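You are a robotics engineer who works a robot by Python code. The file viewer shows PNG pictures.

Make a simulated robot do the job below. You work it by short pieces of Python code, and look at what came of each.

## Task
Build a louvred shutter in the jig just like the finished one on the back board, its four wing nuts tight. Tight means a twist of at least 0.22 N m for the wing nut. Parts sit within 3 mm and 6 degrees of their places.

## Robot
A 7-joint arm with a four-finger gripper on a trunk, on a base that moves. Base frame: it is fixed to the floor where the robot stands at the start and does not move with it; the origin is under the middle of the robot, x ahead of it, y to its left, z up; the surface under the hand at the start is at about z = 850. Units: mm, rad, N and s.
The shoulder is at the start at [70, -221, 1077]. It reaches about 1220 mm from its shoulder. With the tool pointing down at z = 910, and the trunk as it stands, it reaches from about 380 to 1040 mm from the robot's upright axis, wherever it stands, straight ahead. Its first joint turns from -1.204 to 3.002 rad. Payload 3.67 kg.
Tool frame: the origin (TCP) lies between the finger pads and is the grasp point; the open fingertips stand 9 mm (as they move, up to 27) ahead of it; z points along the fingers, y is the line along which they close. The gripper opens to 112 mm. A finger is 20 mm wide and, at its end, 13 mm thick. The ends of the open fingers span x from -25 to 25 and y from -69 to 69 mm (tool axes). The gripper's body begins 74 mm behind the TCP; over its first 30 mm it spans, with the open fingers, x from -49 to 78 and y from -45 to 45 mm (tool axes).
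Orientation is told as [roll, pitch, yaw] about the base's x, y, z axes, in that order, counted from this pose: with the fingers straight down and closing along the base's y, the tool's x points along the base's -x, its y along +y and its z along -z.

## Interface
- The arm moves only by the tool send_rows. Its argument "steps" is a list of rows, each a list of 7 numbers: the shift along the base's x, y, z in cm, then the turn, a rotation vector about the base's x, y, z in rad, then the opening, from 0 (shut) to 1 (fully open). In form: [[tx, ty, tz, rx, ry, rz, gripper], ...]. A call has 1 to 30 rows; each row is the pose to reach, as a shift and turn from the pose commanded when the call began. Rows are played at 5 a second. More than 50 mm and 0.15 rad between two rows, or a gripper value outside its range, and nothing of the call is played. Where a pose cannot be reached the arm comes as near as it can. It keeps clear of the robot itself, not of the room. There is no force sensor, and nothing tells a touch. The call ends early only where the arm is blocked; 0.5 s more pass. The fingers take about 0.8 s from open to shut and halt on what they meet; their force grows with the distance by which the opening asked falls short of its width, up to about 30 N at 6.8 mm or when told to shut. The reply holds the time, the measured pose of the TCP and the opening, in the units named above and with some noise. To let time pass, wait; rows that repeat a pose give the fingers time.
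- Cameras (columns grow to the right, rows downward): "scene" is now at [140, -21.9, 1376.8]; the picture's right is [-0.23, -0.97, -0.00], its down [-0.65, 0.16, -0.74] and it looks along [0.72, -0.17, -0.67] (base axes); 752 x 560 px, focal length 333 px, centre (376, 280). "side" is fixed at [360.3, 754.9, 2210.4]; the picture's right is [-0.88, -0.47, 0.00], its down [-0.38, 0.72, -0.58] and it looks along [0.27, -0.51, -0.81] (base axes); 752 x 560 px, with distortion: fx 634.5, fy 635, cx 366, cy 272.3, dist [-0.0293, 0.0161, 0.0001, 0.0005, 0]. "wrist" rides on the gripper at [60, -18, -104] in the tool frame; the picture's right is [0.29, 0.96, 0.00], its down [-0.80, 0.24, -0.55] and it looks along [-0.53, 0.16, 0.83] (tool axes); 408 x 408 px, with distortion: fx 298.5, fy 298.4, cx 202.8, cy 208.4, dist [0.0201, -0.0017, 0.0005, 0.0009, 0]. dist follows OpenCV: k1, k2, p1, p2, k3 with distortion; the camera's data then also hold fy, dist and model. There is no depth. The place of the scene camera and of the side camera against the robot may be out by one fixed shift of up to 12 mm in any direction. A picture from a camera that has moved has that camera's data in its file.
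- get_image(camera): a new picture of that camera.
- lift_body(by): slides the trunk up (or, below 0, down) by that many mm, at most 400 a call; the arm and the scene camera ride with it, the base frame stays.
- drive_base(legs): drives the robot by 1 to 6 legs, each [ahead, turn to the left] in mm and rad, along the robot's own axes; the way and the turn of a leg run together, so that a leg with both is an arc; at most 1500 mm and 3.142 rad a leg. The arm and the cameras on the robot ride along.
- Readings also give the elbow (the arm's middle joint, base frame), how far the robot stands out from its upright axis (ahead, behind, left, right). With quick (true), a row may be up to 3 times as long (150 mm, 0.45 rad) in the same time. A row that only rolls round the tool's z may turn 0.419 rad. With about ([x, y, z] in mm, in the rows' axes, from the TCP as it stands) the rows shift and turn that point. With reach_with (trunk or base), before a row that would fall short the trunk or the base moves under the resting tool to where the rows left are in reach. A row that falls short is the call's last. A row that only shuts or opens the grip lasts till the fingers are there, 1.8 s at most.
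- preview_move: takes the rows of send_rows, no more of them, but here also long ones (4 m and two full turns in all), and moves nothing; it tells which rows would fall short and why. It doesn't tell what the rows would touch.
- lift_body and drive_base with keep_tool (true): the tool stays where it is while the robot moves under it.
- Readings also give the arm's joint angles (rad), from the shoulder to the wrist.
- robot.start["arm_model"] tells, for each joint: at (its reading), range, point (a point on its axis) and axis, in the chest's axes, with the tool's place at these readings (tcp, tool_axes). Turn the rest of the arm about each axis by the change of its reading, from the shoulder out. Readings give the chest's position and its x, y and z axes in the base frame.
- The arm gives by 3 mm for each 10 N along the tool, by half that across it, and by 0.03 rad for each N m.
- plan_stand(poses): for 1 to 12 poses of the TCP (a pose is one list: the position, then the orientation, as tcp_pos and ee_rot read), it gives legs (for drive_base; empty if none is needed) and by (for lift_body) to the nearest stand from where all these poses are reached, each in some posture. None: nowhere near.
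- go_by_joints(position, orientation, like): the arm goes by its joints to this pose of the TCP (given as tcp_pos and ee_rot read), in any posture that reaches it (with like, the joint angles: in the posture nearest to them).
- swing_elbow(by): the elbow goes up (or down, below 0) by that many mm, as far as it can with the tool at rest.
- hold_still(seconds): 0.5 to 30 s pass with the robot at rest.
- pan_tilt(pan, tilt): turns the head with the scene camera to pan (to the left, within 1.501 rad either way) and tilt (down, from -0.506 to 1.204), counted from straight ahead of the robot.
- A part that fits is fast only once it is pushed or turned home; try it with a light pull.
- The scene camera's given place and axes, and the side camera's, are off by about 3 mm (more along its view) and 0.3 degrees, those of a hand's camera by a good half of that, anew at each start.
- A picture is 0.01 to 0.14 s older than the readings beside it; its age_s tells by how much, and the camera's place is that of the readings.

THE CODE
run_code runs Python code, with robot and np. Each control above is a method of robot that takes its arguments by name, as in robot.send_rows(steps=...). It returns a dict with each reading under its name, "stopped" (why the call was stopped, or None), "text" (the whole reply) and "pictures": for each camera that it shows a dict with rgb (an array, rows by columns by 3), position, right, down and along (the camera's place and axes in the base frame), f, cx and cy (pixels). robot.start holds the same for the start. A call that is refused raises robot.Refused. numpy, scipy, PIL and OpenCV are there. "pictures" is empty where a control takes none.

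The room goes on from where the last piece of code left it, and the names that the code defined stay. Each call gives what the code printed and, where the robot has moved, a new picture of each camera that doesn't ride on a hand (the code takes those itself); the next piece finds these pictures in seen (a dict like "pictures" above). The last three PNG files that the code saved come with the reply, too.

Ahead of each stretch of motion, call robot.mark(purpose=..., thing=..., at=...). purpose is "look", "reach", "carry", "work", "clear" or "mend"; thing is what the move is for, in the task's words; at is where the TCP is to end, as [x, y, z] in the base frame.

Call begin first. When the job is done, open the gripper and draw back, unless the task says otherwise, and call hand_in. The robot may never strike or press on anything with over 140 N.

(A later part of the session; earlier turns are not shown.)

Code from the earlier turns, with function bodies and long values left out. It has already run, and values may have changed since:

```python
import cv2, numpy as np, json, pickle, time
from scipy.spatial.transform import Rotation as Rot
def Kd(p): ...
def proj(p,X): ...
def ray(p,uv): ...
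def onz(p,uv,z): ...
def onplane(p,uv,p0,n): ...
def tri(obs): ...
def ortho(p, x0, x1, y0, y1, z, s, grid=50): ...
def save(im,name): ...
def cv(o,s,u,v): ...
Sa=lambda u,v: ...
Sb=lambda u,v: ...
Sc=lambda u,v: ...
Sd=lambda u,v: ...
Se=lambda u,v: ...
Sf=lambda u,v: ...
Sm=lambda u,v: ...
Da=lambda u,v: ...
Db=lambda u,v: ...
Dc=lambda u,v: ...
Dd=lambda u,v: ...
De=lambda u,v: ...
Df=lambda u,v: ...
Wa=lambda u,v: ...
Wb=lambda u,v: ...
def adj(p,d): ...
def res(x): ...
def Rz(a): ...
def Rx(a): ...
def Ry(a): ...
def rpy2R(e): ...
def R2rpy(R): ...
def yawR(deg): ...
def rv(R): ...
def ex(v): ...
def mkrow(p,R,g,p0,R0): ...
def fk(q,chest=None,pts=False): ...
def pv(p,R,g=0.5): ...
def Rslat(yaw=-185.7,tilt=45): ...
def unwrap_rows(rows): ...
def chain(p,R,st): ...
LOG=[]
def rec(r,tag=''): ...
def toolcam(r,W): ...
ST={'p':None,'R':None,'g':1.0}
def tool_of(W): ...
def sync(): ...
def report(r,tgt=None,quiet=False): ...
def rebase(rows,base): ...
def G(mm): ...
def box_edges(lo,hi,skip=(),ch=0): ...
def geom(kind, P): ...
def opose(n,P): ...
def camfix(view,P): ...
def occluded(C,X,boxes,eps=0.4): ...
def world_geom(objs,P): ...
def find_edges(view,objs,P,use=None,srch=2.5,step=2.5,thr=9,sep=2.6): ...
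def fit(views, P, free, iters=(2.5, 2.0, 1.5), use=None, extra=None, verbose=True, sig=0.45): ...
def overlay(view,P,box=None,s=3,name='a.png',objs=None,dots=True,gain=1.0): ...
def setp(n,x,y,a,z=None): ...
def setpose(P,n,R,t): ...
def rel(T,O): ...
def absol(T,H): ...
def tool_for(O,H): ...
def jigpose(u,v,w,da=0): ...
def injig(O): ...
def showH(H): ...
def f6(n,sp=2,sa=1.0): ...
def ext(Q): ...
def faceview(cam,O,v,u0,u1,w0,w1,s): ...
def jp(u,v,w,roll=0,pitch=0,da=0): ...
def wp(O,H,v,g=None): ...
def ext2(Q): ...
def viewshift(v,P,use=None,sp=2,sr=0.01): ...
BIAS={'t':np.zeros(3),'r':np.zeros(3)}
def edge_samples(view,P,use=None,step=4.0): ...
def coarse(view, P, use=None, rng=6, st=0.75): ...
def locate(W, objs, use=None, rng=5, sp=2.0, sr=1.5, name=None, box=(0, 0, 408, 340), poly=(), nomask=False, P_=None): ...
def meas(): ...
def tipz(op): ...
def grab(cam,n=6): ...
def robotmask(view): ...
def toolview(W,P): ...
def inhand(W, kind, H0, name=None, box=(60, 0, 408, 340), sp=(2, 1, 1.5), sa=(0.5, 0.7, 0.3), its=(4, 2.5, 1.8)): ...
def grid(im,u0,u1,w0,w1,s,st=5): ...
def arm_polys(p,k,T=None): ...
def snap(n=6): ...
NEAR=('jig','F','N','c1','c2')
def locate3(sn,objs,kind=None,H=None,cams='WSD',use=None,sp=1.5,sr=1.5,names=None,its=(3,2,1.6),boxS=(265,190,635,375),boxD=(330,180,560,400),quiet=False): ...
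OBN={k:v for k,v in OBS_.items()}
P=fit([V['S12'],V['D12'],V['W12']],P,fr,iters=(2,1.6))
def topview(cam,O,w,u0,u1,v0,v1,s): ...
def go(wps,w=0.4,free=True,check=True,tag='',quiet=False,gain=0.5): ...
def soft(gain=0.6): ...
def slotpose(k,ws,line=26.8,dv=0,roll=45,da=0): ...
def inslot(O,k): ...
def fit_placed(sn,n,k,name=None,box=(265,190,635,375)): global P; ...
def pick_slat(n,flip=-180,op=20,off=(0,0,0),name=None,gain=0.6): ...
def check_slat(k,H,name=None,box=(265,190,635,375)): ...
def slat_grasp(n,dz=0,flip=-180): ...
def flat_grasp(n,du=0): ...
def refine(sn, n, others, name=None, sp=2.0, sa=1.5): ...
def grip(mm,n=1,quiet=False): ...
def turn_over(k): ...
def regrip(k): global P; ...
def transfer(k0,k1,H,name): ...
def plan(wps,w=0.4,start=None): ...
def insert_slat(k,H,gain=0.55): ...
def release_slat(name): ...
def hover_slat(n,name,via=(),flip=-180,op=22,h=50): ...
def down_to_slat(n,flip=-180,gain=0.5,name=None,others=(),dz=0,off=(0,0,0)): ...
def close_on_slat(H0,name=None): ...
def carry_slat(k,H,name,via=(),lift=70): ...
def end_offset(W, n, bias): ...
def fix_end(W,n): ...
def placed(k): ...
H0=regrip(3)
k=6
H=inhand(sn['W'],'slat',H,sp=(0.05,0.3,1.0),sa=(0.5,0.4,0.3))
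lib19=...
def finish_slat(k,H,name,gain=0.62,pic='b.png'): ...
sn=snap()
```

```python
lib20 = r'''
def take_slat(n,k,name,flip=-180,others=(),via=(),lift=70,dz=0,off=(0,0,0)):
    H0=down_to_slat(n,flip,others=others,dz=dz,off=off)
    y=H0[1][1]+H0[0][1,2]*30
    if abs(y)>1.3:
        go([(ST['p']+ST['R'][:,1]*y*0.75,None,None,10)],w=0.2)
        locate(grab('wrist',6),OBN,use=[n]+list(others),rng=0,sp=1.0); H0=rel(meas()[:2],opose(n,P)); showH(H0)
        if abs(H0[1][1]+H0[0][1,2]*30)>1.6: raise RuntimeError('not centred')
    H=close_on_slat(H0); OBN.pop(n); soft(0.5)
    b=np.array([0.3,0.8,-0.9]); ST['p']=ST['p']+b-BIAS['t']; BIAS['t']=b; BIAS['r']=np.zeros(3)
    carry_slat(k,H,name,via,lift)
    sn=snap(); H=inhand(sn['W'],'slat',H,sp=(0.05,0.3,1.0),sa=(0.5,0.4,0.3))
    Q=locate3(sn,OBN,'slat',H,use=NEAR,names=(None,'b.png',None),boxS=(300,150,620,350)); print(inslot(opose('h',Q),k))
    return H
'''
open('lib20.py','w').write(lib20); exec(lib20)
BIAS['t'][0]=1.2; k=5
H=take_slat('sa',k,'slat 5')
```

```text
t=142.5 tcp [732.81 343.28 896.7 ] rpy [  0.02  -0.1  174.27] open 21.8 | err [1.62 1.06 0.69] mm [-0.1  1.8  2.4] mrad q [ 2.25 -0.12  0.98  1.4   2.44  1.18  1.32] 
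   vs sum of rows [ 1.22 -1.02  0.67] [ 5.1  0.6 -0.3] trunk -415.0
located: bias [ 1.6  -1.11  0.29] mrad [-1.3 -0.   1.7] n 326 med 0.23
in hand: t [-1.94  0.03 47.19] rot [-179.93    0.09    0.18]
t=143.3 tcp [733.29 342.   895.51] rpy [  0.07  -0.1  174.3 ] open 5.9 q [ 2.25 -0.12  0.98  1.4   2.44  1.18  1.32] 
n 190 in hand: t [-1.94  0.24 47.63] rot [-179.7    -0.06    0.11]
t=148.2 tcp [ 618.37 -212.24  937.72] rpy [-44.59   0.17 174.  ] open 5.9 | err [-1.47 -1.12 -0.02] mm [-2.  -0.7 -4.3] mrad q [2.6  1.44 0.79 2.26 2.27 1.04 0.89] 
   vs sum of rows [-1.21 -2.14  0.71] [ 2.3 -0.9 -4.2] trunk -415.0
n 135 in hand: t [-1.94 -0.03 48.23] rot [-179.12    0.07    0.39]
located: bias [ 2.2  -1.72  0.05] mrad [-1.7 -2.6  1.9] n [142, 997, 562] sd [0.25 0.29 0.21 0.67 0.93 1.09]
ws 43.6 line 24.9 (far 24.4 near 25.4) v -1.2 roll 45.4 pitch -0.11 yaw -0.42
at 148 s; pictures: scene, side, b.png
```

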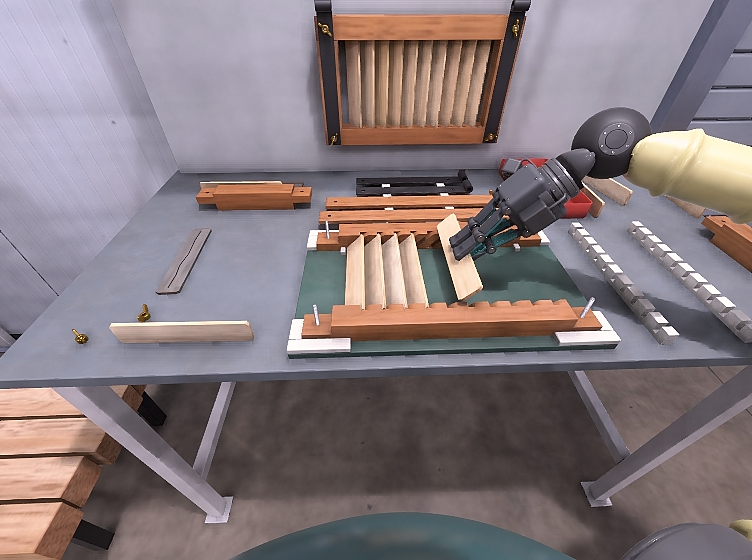

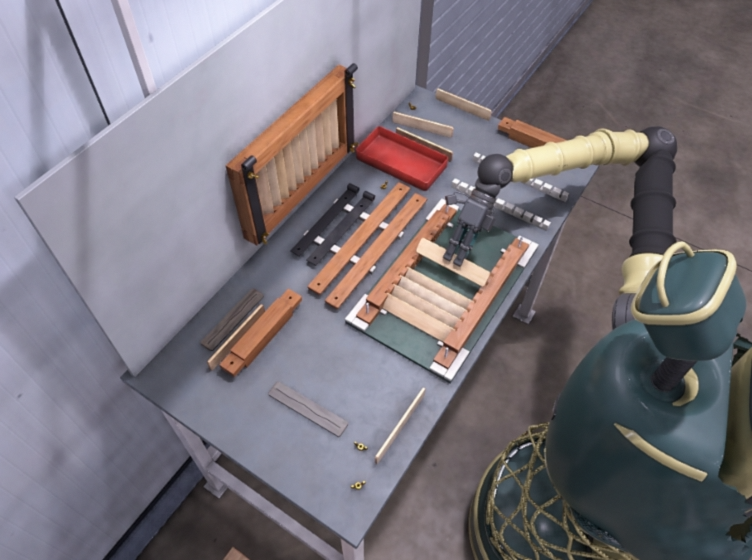

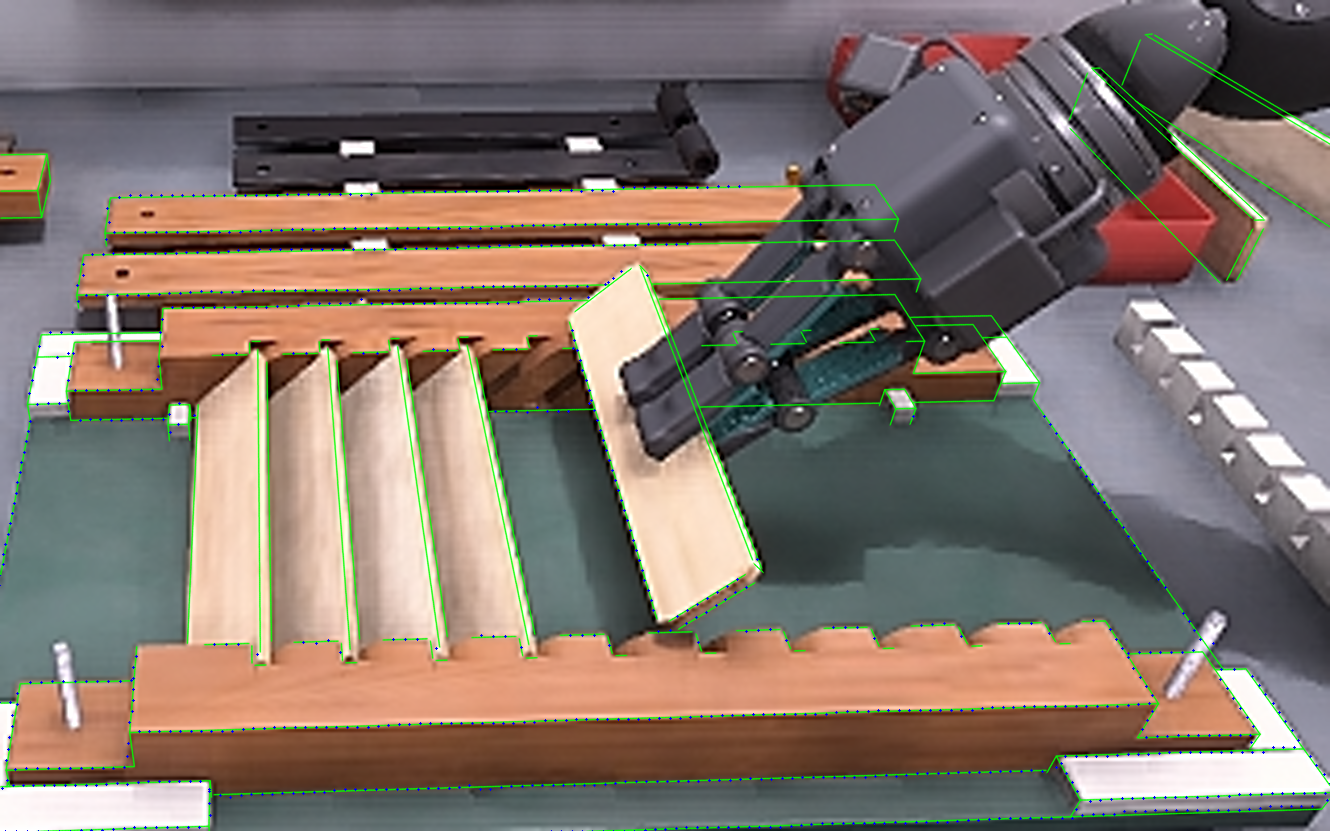

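```python
lib21 = r'''
def squared(H):
    e=Rot.from_matrix(H[0]).as_euler('xyz',degrees=True)
    return Rot.from_euler('xyz',[180,0.6*e[1],0.02],degrees=True).as_matrix(),np.array([H[1][0],-0.05,H[1][2]])
'''
open('lib21.py','w').write(lib21); exec(lib21)
lib20=lib20.replace("H=close_on_slat(H0); OBN","H=squared(close_on_slat(H0)); OBN").replace("sn=snap(); H=inhand(sn['W'],'slat',H,sp=(0.05,0.3,1.0),sa=(0.5,0.4,0.3))","sn=snap(); H=squared(inhand(sn['W'],'slat',H,sp=(0.05,0.2,0.7),sa=(0.2,0.4,0.15)))"); open('lib20.py','w').write(lib20); exec(lib20)
H=squared(H); sn=check_slat(k,H)
finish_slat(k,H,'slat 5')
# slat 6 stands along y: the hand turns by a quarter
hover_slat('sf','slat 6',via=[(ST['p']+[10,-5,45],None,None,150)],flip=-180)
sn=snap(); BIAS['t']=np.array([0.5,-0.3,0.7]); refine(sn,'sf',['jig','N'],'a.png',sp=0.5,sa=0.3); end_offset(sn['W'],'sf',BIAS['t'])
```

```text
located: bias [ 2.36 -1.76  0.19] mrad [-2.  -2.6  2.3] n [143, 1002, 563] sd [0.25 0.26 0.21 0.64 0.92 0.99]
ws 43.7 line 25.0 (far 25.4 near 24.7) v -1.3 roll 44.5 pitch -0.35 yaw -0.12
t=150.2 tcp [ 626.31 -177.41  900.86] rpy [-45.23   0.16 174.28] open 5.9 | err [ 2.7  -2.09 -0.72] mm [ 3.7 -3.4 -1.3] mrad q [2.52 1.37 0.75 2.3  2.24 0.89 0.88] 
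   vs sum of rows [ 1.26 -2.83 -0.42] [ 7.5 -3.1 -4.7] trunk -415.0
located: bias [ 0.63 -2.86  0.74] mrad [-0.4 -2.1  0.7] n [151, 925, 498] sd [0.43 0.4  0.31 1.   1.22 1.29]
ws 6.8 line 25.1 (far 25.2 near 25.0) v -1.6 roll 45.3 pitch -0.14 yaw -0.06
n 127 in hand: t [-1.94  0.17 47.9 ] rot [-179.98    0.08   -0.03]
t=156.3 tcp [549.97 234.73 946.64] rpy [  0.01  -0.24 -96.25] open 22.3 | err [-2.31 -0.92  0.64] mm [-4.2  0.3  2.9] mrad q [2.35 0.16 1.23 1.93 2.28 1.2  0.13] 
   vs sum of rows [-2.02 -0.56  0.39] [-1.3  4.2  2.8] trunk -415.0
sf moved by [np.float64(-0.06), np.float64(-0.16), np.float64(0.02)] bias [1.55 0.06 0.36] [ 0.2 -0.2 -0.2]
end at 96.6 (step 51): slat lies -0.2 mm further along itself
at 156 s; pictures: scene, side, b.png, a.png
```

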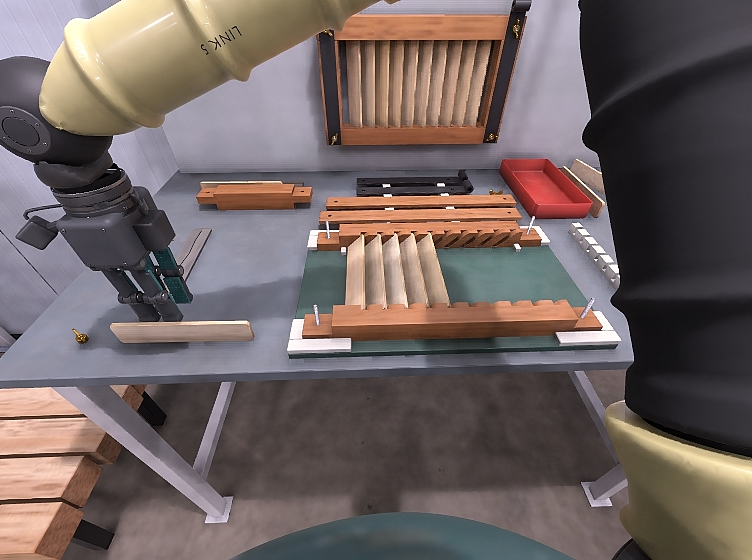

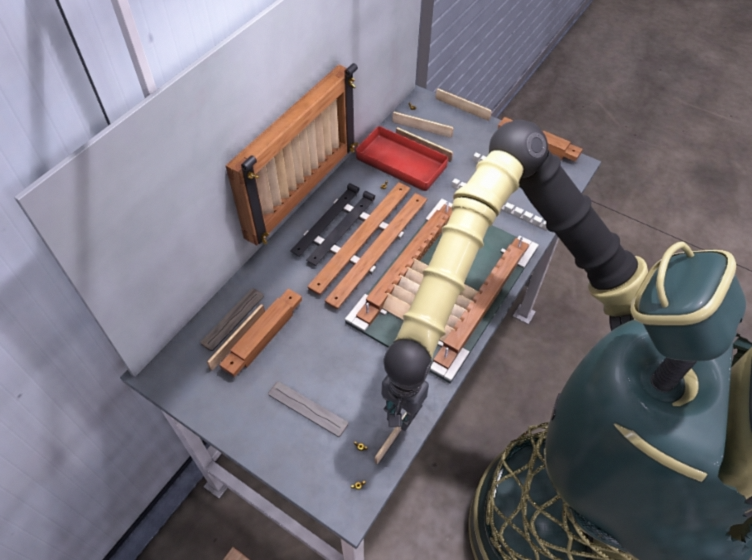

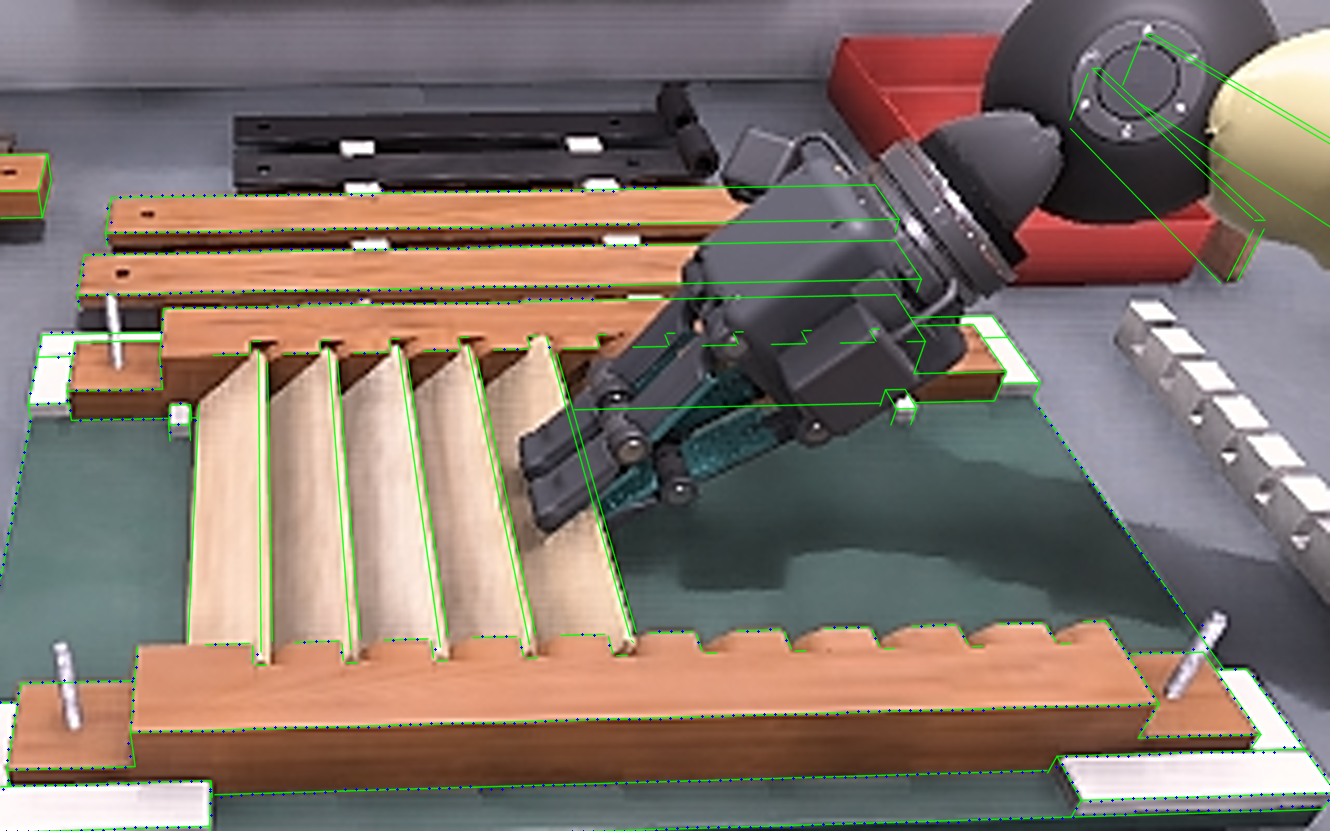

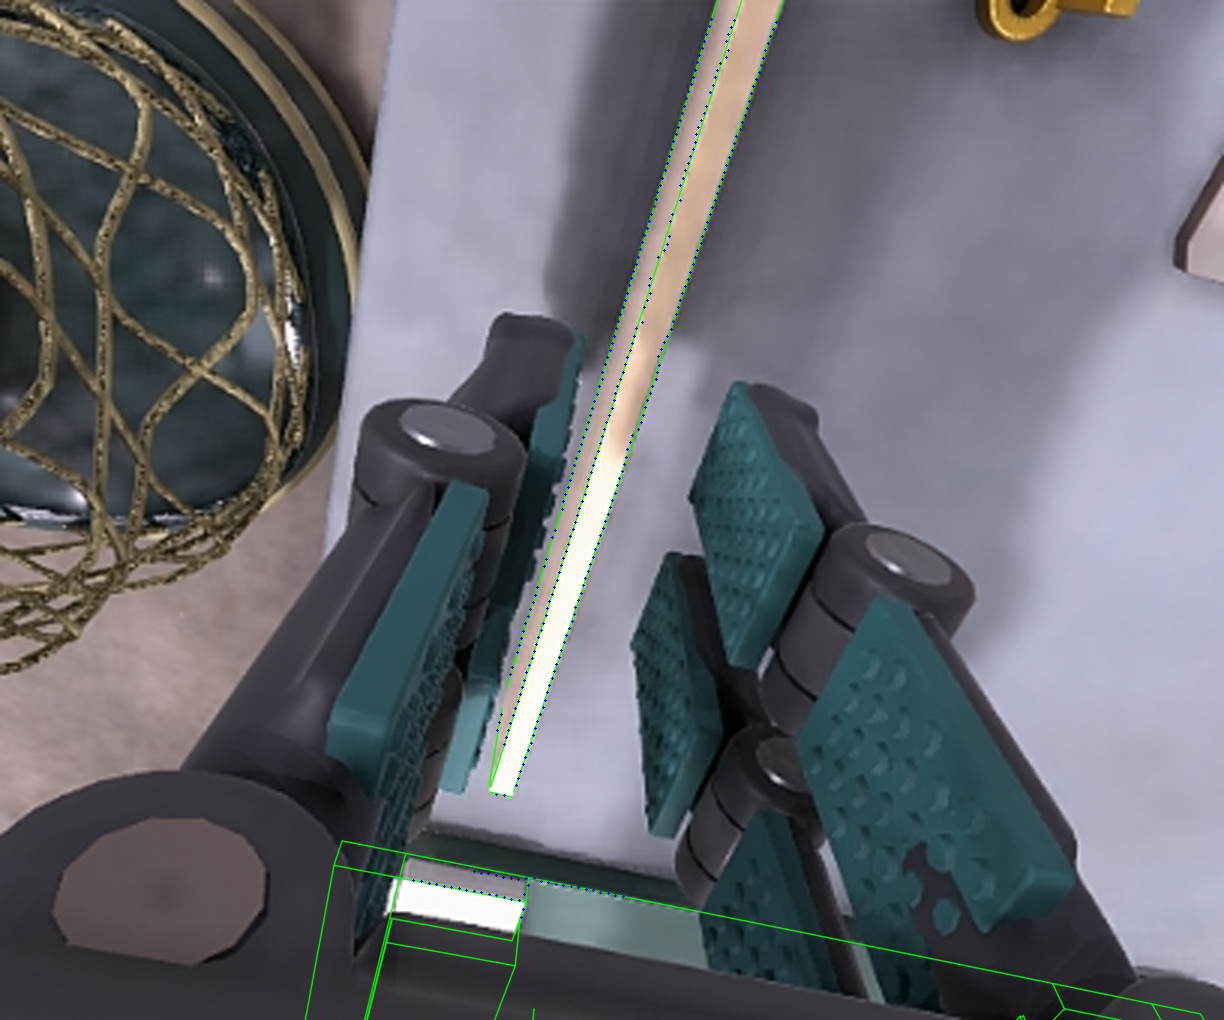

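```python
k=4
H=take_slat('sf',k,'slat 6',via=[([615,-70,990],Rslat(-185.8,8),None,200)],lift=80)
```

```text
t=158.0 tcp [552.88 237.49 897.04] rpy [ -0.07  -0.18 -96.47] open 22.3 | err [0.66 1.99 1.03] mm [-3.   1.5 -1.3] mrad q [2.32 0.13 1.18 1.96 2.23 1.12 0.16] 
   vs sum of rows [-0.67  0.43  1.29] [-2.5  4.6  0.5] trunk -415.0
located: bias [ 1.35  0.26 -0.48] mrad [-0.1 -0.1  1.5] n 340 med 0.24
in hand: t [-2.06 -0.16 47.7 ] rot [179.93   0.19   0.02]
t=158.8 tcp [552.17 237.08 896.05] rpy [ -0.06  -0.15 -96.32] open 6.0 q [2.32 0.13 1.18 1.96 2.23 1.12 0.16] 
n 180 in hand: t [-2.06 -0.13 47.17] rot [-179.71    0.12    0.02]
t=164.2 tcp [ 617.08 -244.34  936.65] rpy [-44.85  -0.18 173.84] open 6.0 | err [ 0.24 -1.36 -0.37] mm [-2.3  2.7 -7.7] mrad q [2.68 1.51 0.74 2.24 2.28 1.13 0.86] 
   vs sum of rows [-0.92 -2.33  0.75] [ 1.   1.4 -5.4] trunk -415.0
n 135 in hand: t [-2.06 -0.13 47.33] rot [179.93   0.02   0.03]
located: bias [ 1.52 -1.12  0.05] mrad [-2.  -1.8  3. ] n [169, 1041, 570] sd [0.25 0.26 0.21 0.54 0.94 1.07]
ws 43.3 line 24.6 (far 24.1 near 25.1) v -2.1 roll 44.7 pitch 0.07 yaw -0.22
at 164 s; pictures: scene, side, b.png
```

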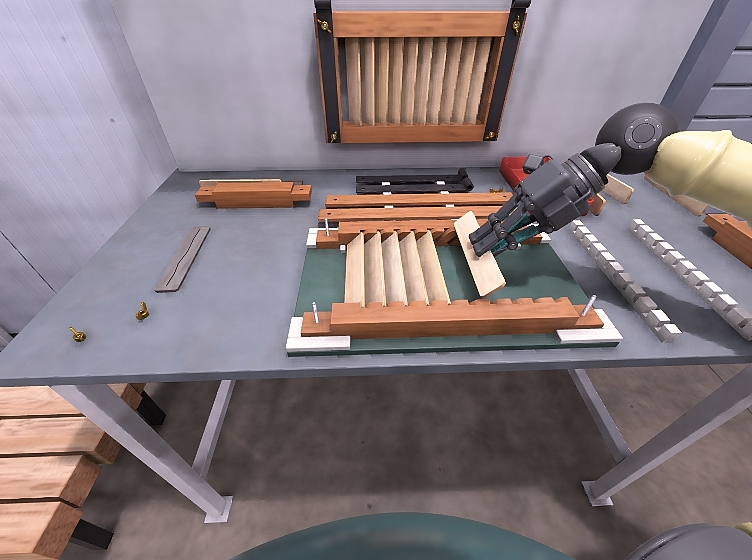

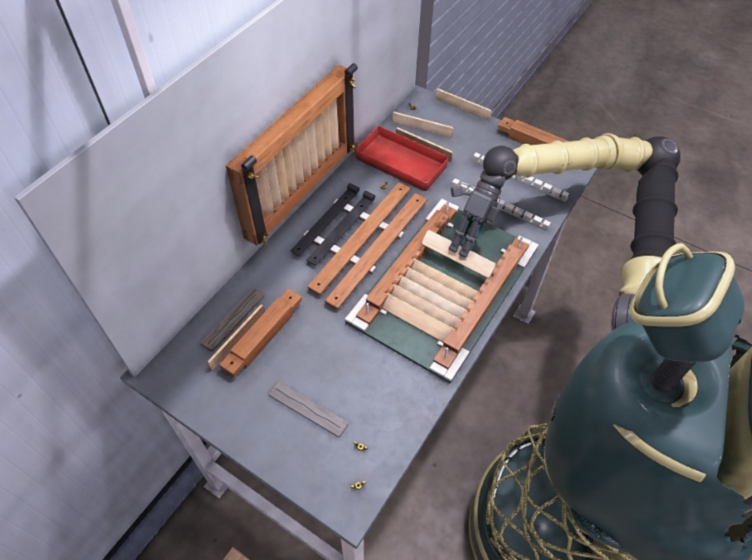

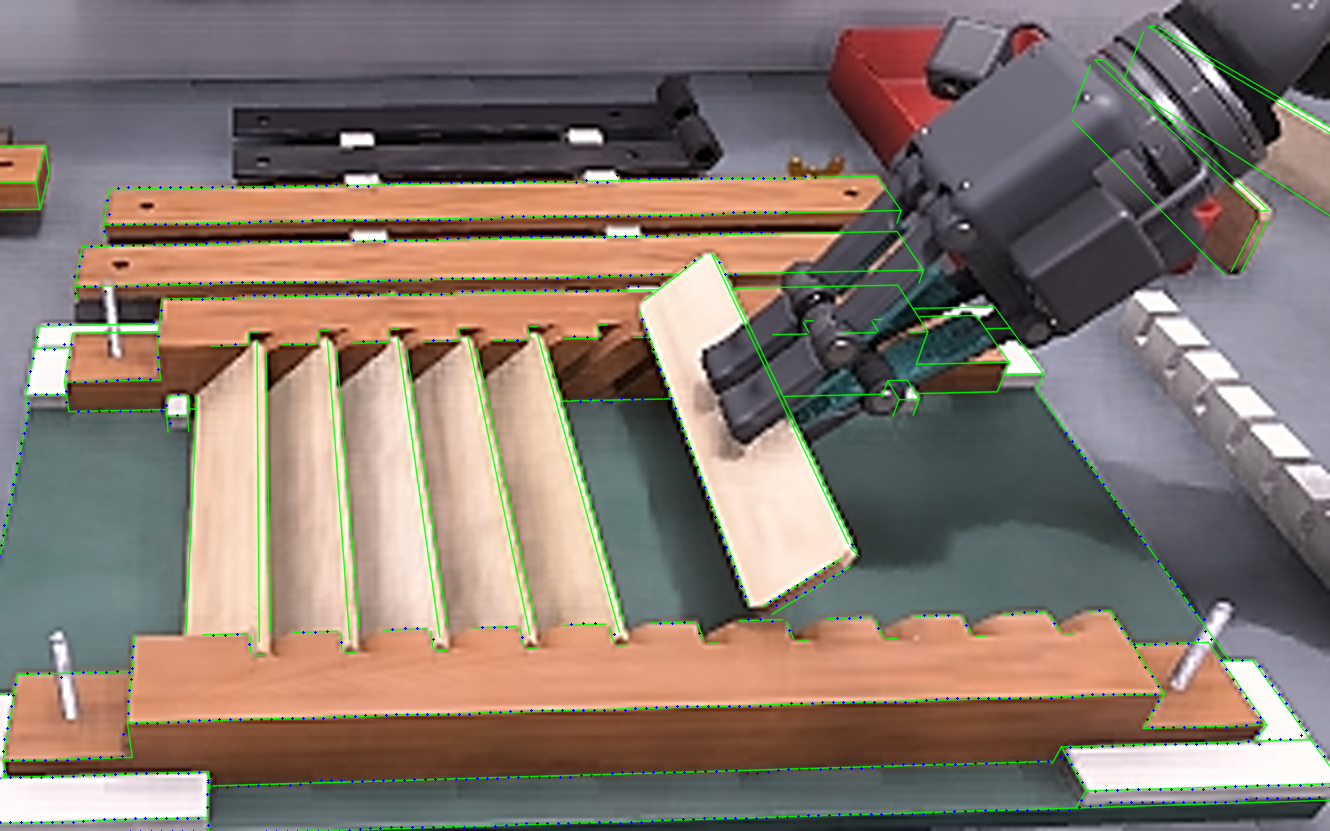

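```python
print(ST,BIAS)
finish_slat(4,H,'slat 6',gain=0.7)
print(ST['p'])
```

```text
{'p': array([ 616.84, -242.98,  937.02]), 'R': array([[ 1.  , -0.07,  0.07],
       [-0.1 , -0.7 ,  0.7 ],
       [-0.  , -0.71, -0.71]]), 'g': 0.0, 'r': {'stopped': None, 'text': "time_s: 164.2\ntcp_pos: [615.6, -246.4, 938.4]\nee_rot: [-0.784, -0.002, 3.035]\nopening: 6.0\njoint angles: [2.679, 1.511, 0.742, 2.238, 2.276, 1.133, 0.862]\nelbow: [252.9, -718.7, 999.2]\njoints allow a turn about the tool's z of: [2.094, -3.84]\ntrunk travel left (down, up): [-415.0, 425.0]\nrobot x, y, heading: [59.0, 3.4, 0.101]\nstands out: [600.0, 280.0, 300.0, 825.0]\nchest position: [60.6, 1.8, 962.3]\nchest axes: [[0.9949, 0.1011, -0.0003], [-0.1011, 0.9949, 0.0009], [0.0004, -0.0009, 1.0]]\nhead pan, tilt: [-0.236, 0.737]", 'time_s': 164.2, 'tcp_pos': [615.6, -246.4, 938.4], 'ee_rot': [-0.784, -0.002, 3.035], 'opening': 6.0, 'joint angles': [2.679, 1.511, 0.742, 2.238, 2.276, 1.133, 0.862], 'elbow': [252.9, -718.7, 999.2], "joints allow a turn about the tool's z of": [2.094, -3.84], 'trunk travel left (down, up)': [-415.0, 425.0], 'robot x, y, heading': [59.0, 3.4, 0.101], 'stands out': [600.0, 280.0, 300.0, 825.0], 'chest position': [60.6, 1.8, 962.3], 'chest axes': [[0.9949, 0.1011, -0.0003], [-0.1011, 0.9949, 0.0009], [0.0004, -0.0009, 1.0]], 'head pan, tilt': [-0.236, 0.737], 'pictures': {}}} {'t': array([ 1.52, -1.12,  0.05]), 'r': array([-0., -0.,  0.])}
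t=166.2 tcp [ 622.51 -206.67  900.25] rpy [-45.27   0.03 174.19] open 6.0 | err [ 1.96 -0.19 -0.69] mm [ 4.6 -0.9 -2.5] mrad q [2.56 1.45 0.75 2.28 2.24 0.98 0.86] 
   vs sum of rows [ 0.61 -1.53 -0.11] [ 6.9  0.3 -6.5] trunk -410.0
located: bias [-0.05 -2.38  0.78] mrad [ 0.1 -1.9  0.6] n [152, 965, 506] sd [0.44 0.41 0.31 0.94 1.22 1.32]
ws 7.1 line 27.1 (far 26.8 near 27.4) v -0.9 roll 45.4 pitch -0.02 yaw -0.18
n 122 in hand: t [-2.06 -0.01 47.72] rot [-179.82    0.2    -0.09]
[ 618.31 -229.    923.57]
at 168 s; pictures: scene, side, b.png
```

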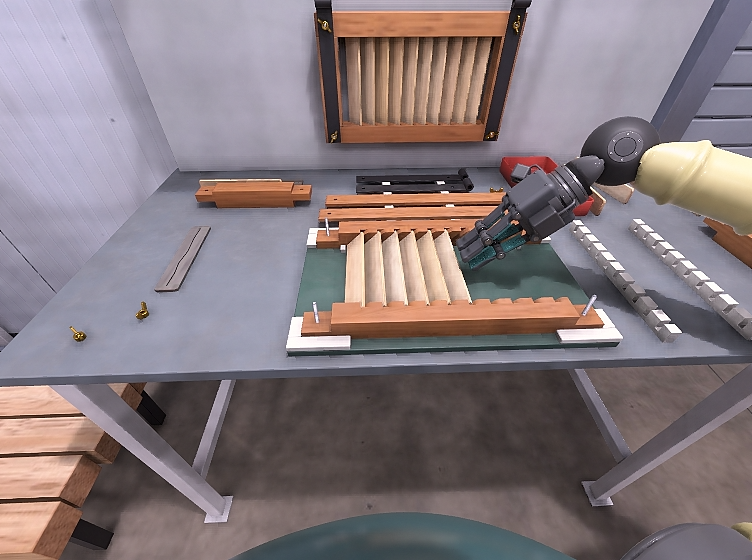

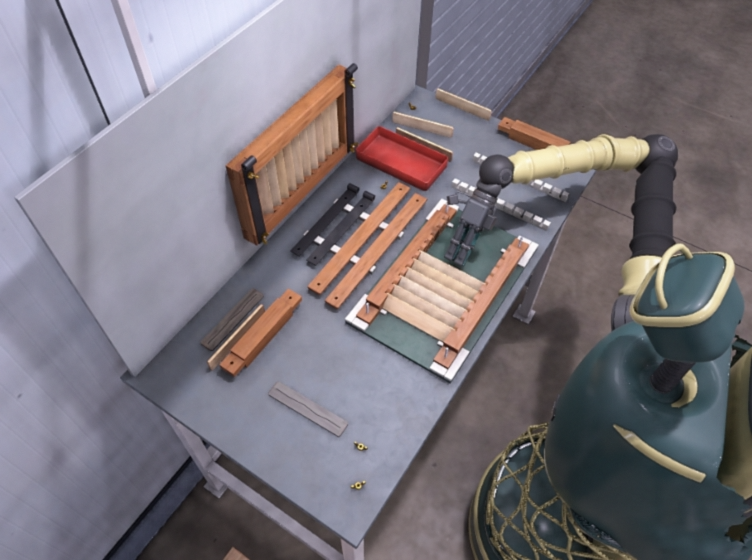

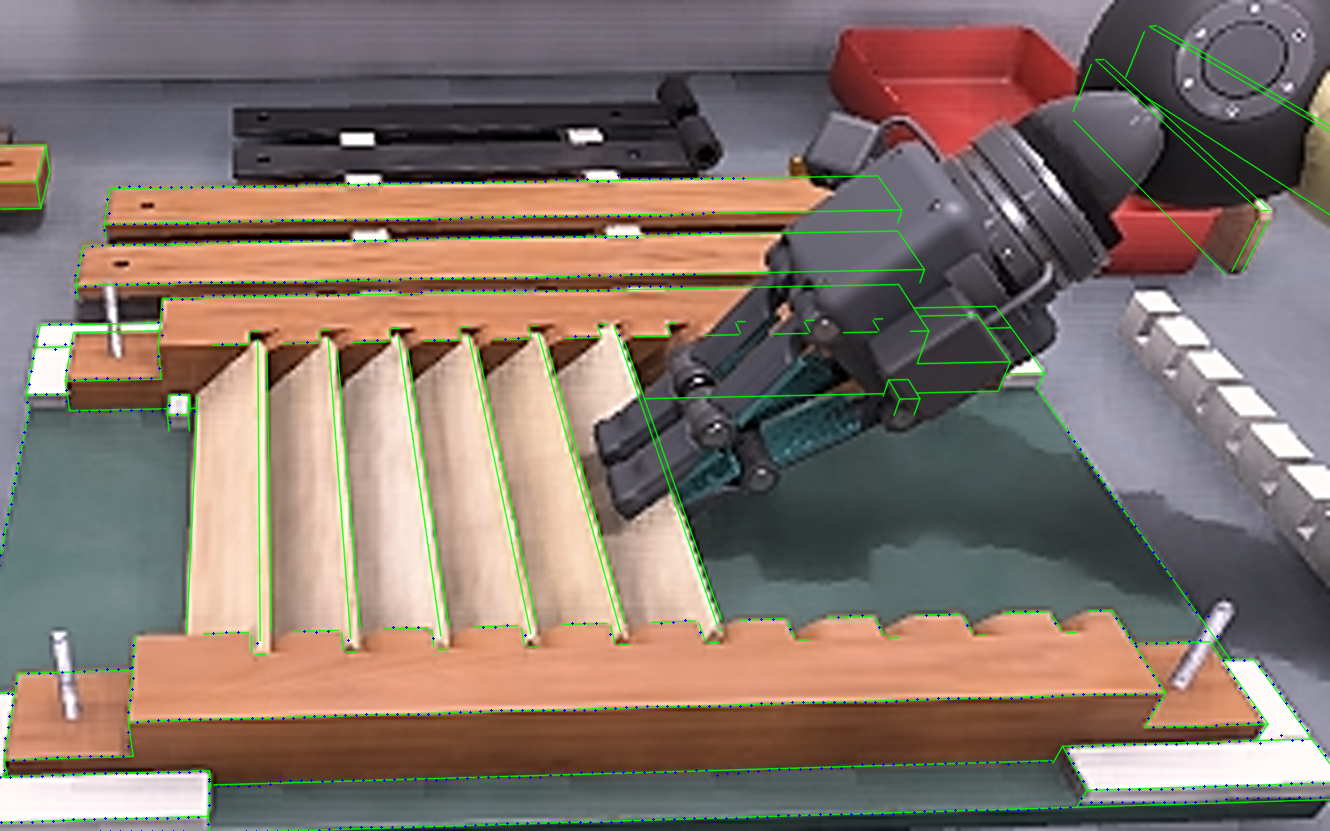

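```python
import subprocess
for fn in ('slat_grasp','take_slat','check_slat','placed','snap','locate3','Rslat','yawR','inhand','squared'):
    out=subprocess.run('grep -n "def %s" lib*.py'%fn,shell=True,capture_output=True,text=True).stdout
    print(out.strip())
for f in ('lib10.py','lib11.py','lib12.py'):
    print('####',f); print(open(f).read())
print(OBN)
```

```text
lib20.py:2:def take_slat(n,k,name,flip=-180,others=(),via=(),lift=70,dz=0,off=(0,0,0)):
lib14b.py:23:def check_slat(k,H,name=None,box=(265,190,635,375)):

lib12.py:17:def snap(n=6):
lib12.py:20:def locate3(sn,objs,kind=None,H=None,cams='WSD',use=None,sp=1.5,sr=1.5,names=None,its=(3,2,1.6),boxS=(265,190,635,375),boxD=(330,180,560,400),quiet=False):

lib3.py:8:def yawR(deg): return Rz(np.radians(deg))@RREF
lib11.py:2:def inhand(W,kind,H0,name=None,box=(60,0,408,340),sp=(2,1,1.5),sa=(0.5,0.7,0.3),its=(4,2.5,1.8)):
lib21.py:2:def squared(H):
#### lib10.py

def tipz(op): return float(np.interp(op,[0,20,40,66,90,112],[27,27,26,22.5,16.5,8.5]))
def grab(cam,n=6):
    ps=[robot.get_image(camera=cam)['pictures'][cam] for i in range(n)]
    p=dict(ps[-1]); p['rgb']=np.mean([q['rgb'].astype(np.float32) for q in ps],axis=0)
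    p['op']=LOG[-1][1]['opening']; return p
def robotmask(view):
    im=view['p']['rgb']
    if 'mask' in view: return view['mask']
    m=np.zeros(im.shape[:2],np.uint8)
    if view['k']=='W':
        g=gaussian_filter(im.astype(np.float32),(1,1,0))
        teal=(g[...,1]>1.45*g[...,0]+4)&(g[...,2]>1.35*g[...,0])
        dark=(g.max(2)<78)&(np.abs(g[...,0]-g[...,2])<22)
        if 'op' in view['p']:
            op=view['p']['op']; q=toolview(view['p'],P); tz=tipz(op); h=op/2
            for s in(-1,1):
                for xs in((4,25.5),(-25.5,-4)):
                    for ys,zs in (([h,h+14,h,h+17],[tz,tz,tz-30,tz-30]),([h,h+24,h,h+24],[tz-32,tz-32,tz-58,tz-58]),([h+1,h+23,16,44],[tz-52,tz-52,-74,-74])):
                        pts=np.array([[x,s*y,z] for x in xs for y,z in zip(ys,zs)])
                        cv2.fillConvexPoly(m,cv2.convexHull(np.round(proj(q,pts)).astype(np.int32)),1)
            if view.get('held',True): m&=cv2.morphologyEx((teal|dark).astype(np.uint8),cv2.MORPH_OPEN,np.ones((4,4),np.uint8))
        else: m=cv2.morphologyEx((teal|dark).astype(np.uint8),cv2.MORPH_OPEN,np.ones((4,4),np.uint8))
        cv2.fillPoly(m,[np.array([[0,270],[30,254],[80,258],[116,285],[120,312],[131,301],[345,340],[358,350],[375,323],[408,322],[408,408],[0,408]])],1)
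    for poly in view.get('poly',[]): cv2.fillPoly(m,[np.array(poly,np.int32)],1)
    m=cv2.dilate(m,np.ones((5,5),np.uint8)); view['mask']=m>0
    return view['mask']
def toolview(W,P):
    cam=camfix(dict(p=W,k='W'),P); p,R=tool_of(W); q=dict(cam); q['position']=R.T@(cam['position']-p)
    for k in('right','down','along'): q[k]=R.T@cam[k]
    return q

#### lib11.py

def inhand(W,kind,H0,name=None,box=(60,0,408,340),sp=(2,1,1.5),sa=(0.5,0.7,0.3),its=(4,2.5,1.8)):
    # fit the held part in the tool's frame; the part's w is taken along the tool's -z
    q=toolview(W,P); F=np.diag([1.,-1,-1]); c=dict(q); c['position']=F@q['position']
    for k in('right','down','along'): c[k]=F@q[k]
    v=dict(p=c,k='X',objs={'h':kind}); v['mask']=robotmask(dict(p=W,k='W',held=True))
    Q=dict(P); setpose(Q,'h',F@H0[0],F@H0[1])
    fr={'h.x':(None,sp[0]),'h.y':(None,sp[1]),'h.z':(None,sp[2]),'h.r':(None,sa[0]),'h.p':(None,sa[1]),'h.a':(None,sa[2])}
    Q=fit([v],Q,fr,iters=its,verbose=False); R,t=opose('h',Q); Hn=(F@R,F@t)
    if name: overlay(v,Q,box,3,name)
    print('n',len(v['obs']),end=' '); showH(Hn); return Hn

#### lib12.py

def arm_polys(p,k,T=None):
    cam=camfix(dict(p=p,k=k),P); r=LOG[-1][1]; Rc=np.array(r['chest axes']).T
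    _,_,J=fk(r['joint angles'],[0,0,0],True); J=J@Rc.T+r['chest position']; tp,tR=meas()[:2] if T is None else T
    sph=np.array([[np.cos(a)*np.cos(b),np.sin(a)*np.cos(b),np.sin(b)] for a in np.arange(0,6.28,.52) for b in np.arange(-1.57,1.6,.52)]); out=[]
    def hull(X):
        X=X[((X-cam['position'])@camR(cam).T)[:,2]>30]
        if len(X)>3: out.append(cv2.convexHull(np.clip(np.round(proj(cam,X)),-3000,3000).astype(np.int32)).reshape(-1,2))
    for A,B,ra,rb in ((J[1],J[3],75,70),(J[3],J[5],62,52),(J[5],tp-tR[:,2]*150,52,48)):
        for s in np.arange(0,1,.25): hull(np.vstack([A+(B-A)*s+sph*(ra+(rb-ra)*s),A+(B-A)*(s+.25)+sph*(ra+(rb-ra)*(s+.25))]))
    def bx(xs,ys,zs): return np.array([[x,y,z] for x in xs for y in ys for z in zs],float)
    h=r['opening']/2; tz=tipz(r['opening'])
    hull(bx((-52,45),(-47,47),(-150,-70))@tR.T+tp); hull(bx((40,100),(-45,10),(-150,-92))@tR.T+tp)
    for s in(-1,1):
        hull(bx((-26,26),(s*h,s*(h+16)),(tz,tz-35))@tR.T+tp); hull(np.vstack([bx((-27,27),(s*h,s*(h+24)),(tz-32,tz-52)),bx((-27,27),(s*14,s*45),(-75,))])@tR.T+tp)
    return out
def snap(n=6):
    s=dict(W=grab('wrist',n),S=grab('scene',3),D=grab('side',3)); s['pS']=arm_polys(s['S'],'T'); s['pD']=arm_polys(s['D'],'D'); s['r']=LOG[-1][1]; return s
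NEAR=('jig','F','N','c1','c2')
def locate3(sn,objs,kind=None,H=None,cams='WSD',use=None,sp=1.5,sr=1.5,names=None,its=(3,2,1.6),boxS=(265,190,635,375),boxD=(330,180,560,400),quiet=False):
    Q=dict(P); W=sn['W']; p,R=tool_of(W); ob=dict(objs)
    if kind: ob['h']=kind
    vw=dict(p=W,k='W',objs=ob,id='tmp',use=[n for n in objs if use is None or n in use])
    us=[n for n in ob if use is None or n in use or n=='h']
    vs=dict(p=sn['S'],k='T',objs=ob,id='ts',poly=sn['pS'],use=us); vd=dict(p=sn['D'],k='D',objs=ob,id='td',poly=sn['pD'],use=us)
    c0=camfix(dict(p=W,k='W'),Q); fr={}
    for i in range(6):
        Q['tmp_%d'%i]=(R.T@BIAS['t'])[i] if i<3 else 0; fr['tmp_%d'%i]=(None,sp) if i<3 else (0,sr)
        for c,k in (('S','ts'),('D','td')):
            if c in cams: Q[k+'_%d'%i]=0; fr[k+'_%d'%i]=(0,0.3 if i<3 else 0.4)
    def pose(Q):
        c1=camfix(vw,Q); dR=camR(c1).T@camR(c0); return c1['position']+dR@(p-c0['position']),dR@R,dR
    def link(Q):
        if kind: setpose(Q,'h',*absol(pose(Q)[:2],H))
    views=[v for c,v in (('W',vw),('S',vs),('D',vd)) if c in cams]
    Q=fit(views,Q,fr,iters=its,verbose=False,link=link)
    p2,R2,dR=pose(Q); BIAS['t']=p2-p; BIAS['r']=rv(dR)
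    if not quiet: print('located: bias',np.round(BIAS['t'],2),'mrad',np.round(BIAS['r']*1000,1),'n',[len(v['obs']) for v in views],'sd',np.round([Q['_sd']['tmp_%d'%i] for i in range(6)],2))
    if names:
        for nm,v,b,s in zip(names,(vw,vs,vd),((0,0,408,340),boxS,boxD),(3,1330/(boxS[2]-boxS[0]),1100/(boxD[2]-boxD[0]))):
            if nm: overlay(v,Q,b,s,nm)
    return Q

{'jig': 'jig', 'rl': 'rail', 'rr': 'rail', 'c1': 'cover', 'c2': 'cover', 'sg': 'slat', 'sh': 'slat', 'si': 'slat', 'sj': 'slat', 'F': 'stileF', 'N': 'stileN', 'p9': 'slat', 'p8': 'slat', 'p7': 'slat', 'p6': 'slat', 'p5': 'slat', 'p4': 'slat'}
at 168 s; pictures: none, as the robot has not moved
```

```python
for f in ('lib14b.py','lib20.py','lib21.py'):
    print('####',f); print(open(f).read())
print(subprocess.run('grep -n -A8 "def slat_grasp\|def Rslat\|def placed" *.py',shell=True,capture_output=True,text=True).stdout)
print(slat_grasp('sg'),slat_grasp('sg',0,0))
sn=snap()
vs=dict(p=sn['S'],k='T',objs=OBN); vd=dict(p=sn['D'],k='D',objs=OBN)
overlay(vs,P,(180,160,330,220),8,'a.png'); overlay(vd,P,(185,270,320,390),8,'b.png')
```

```text
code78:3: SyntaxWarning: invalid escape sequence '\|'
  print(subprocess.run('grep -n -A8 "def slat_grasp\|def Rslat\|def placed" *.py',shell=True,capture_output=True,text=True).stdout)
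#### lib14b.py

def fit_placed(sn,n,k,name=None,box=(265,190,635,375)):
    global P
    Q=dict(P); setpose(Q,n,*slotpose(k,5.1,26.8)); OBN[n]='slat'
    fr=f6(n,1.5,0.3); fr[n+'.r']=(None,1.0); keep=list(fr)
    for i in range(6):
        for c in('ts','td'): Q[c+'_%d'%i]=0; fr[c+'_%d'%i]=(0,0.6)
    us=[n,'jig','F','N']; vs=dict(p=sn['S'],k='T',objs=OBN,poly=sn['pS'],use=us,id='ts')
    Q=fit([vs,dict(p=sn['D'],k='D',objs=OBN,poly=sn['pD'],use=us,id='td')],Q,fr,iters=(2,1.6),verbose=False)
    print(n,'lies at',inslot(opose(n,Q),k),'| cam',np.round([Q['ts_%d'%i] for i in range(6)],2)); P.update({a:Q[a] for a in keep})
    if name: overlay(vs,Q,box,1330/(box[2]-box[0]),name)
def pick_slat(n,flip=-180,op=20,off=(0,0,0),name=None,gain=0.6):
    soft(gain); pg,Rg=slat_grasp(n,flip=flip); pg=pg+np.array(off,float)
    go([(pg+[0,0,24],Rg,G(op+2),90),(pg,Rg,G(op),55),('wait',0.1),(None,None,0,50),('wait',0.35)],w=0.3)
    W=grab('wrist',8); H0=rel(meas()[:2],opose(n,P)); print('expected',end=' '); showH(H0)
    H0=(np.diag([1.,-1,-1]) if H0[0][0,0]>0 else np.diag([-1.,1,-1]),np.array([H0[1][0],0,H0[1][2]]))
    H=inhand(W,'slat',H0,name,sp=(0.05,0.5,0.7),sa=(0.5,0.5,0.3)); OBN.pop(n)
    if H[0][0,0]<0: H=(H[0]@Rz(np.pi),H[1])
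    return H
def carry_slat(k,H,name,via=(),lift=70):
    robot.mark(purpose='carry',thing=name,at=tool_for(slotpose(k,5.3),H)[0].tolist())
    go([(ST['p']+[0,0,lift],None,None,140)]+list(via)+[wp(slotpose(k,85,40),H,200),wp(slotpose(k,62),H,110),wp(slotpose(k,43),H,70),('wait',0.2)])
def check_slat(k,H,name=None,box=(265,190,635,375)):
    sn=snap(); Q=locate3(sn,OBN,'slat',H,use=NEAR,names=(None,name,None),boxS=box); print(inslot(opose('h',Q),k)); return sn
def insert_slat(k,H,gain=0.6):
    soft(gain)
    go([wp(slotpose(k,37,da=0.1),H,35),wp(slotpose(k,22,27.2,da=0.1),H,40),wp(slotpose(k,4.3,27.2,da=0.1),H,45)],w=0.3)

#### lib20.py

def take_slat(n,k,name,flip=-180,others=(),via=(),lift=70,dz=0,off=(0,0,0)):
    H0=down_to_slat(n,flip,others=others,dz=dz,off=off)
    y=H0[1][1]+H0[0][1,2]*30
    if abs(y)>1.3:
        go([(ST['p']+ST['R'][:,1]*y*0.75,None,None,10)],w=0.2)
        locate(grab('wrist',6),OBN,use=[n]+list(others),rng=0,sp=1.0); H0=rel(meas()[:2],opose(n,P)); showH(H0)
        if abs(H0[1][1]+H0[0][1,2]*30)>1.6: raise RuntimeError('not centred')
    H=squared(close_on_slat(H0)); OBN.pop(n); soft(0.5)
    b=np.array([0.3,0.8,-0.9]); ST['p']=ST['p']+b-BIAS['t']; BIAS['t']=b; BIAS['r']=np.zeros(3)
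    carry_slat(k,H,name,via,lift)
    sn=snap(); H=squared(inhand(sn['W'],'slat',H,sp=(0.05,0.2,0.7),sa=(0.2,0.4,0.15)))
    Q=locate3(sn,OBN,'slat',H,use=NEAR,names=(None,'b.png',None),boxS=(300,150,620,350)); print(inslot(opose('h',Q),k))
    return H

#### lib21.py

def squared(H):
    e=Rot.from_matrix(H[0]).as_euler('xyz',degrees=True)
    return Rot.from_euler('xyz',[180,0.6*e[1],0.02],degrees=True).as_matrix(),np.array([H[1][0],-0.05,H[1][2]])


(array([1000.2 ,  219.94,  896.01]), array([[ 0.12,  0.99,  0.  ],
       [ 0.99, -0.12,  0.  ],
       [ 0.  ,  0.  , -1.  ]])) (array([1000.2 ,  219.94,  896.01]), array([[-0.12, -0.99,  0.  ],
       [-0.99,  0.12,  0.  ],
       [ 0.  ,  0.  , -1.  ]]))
at 168 s; pictures: a.png, b.png
```

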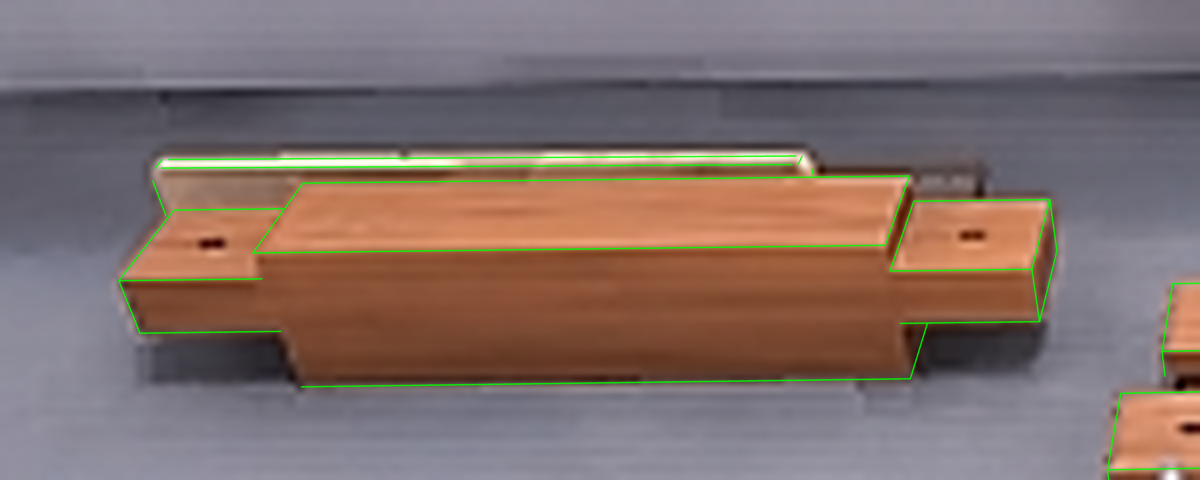

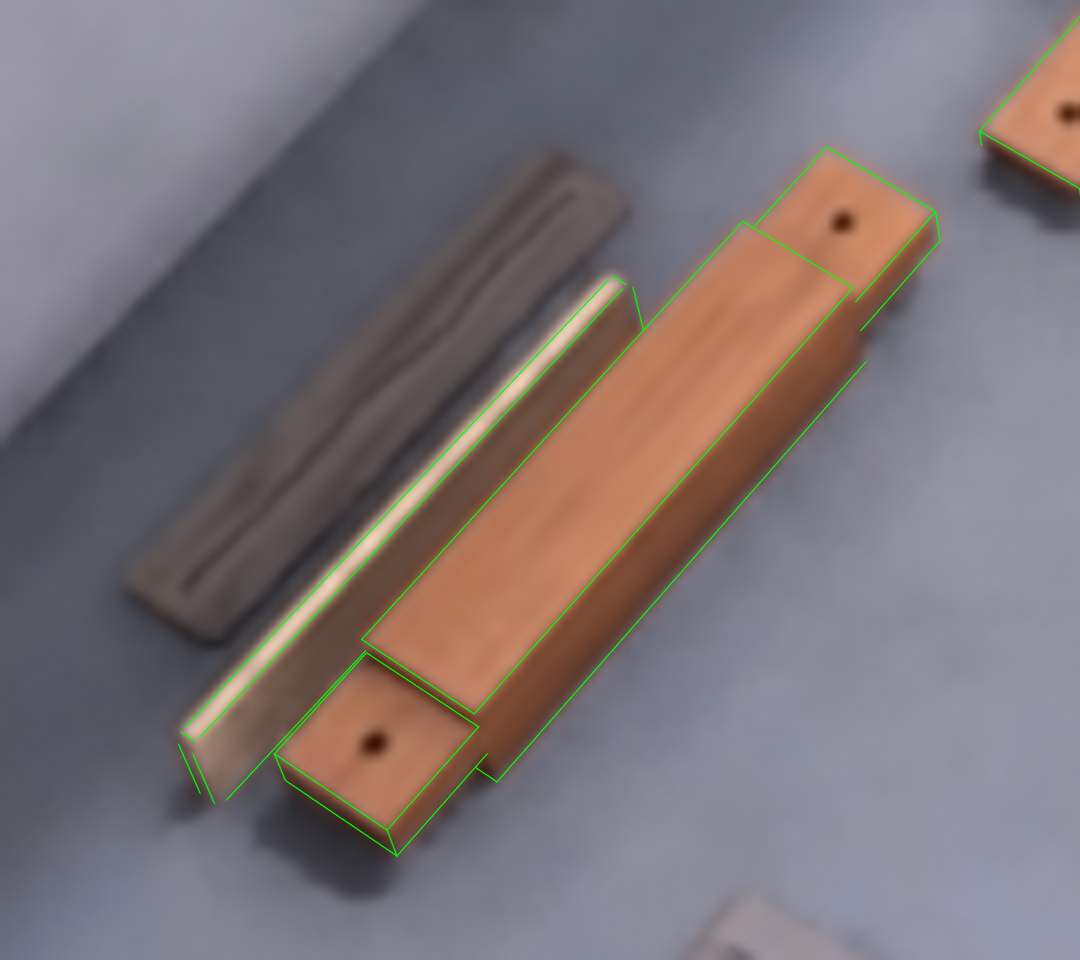

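```python
pg,Rg=slat_grasp('sg')
robot.mark(purpose='reach',thing='slat 7',at=(pg+[0,0,6]).tolist())
go([(ST['p']+[10,-5,45],None,None,150),(np.array([800,20,990.]),Rslat(-140,10),None,220),(pg+[0,0,75],Rg,None,200),(pg+[0,0,36],Rg,None,80),('wait',0.1)])
sn=snap(); BIAS['t']=np.array([0.,0,0]); print(LOG[-1][1]['opening'])
v,Q=locate(sn['W'],OBN,use=['rl','sg'],rng=5,name='a.png')
```

```text
t=172.8 tcp [998.87 219.01 931.6 ] rpy [ -0.13   0.03 -97.06] open 12.5 | err [-1.33 -0.93 -0.41] mm [0.7 2.1 1.2] mrad q [ 1.93 -0.08  1.11  0.66  2.17  1.58 -0.69] 
   vs sum of rows [-1.12 -1.01 -0.56] [1.8 4.3 0.3] trunk -410.0
12.5
located: bias [ 0.06 -3.92 -0.44] mrad [ 0.5  0.1 -0.6] n 281 med 0.26
at 173 s; pictures: scene, side, a.png
```

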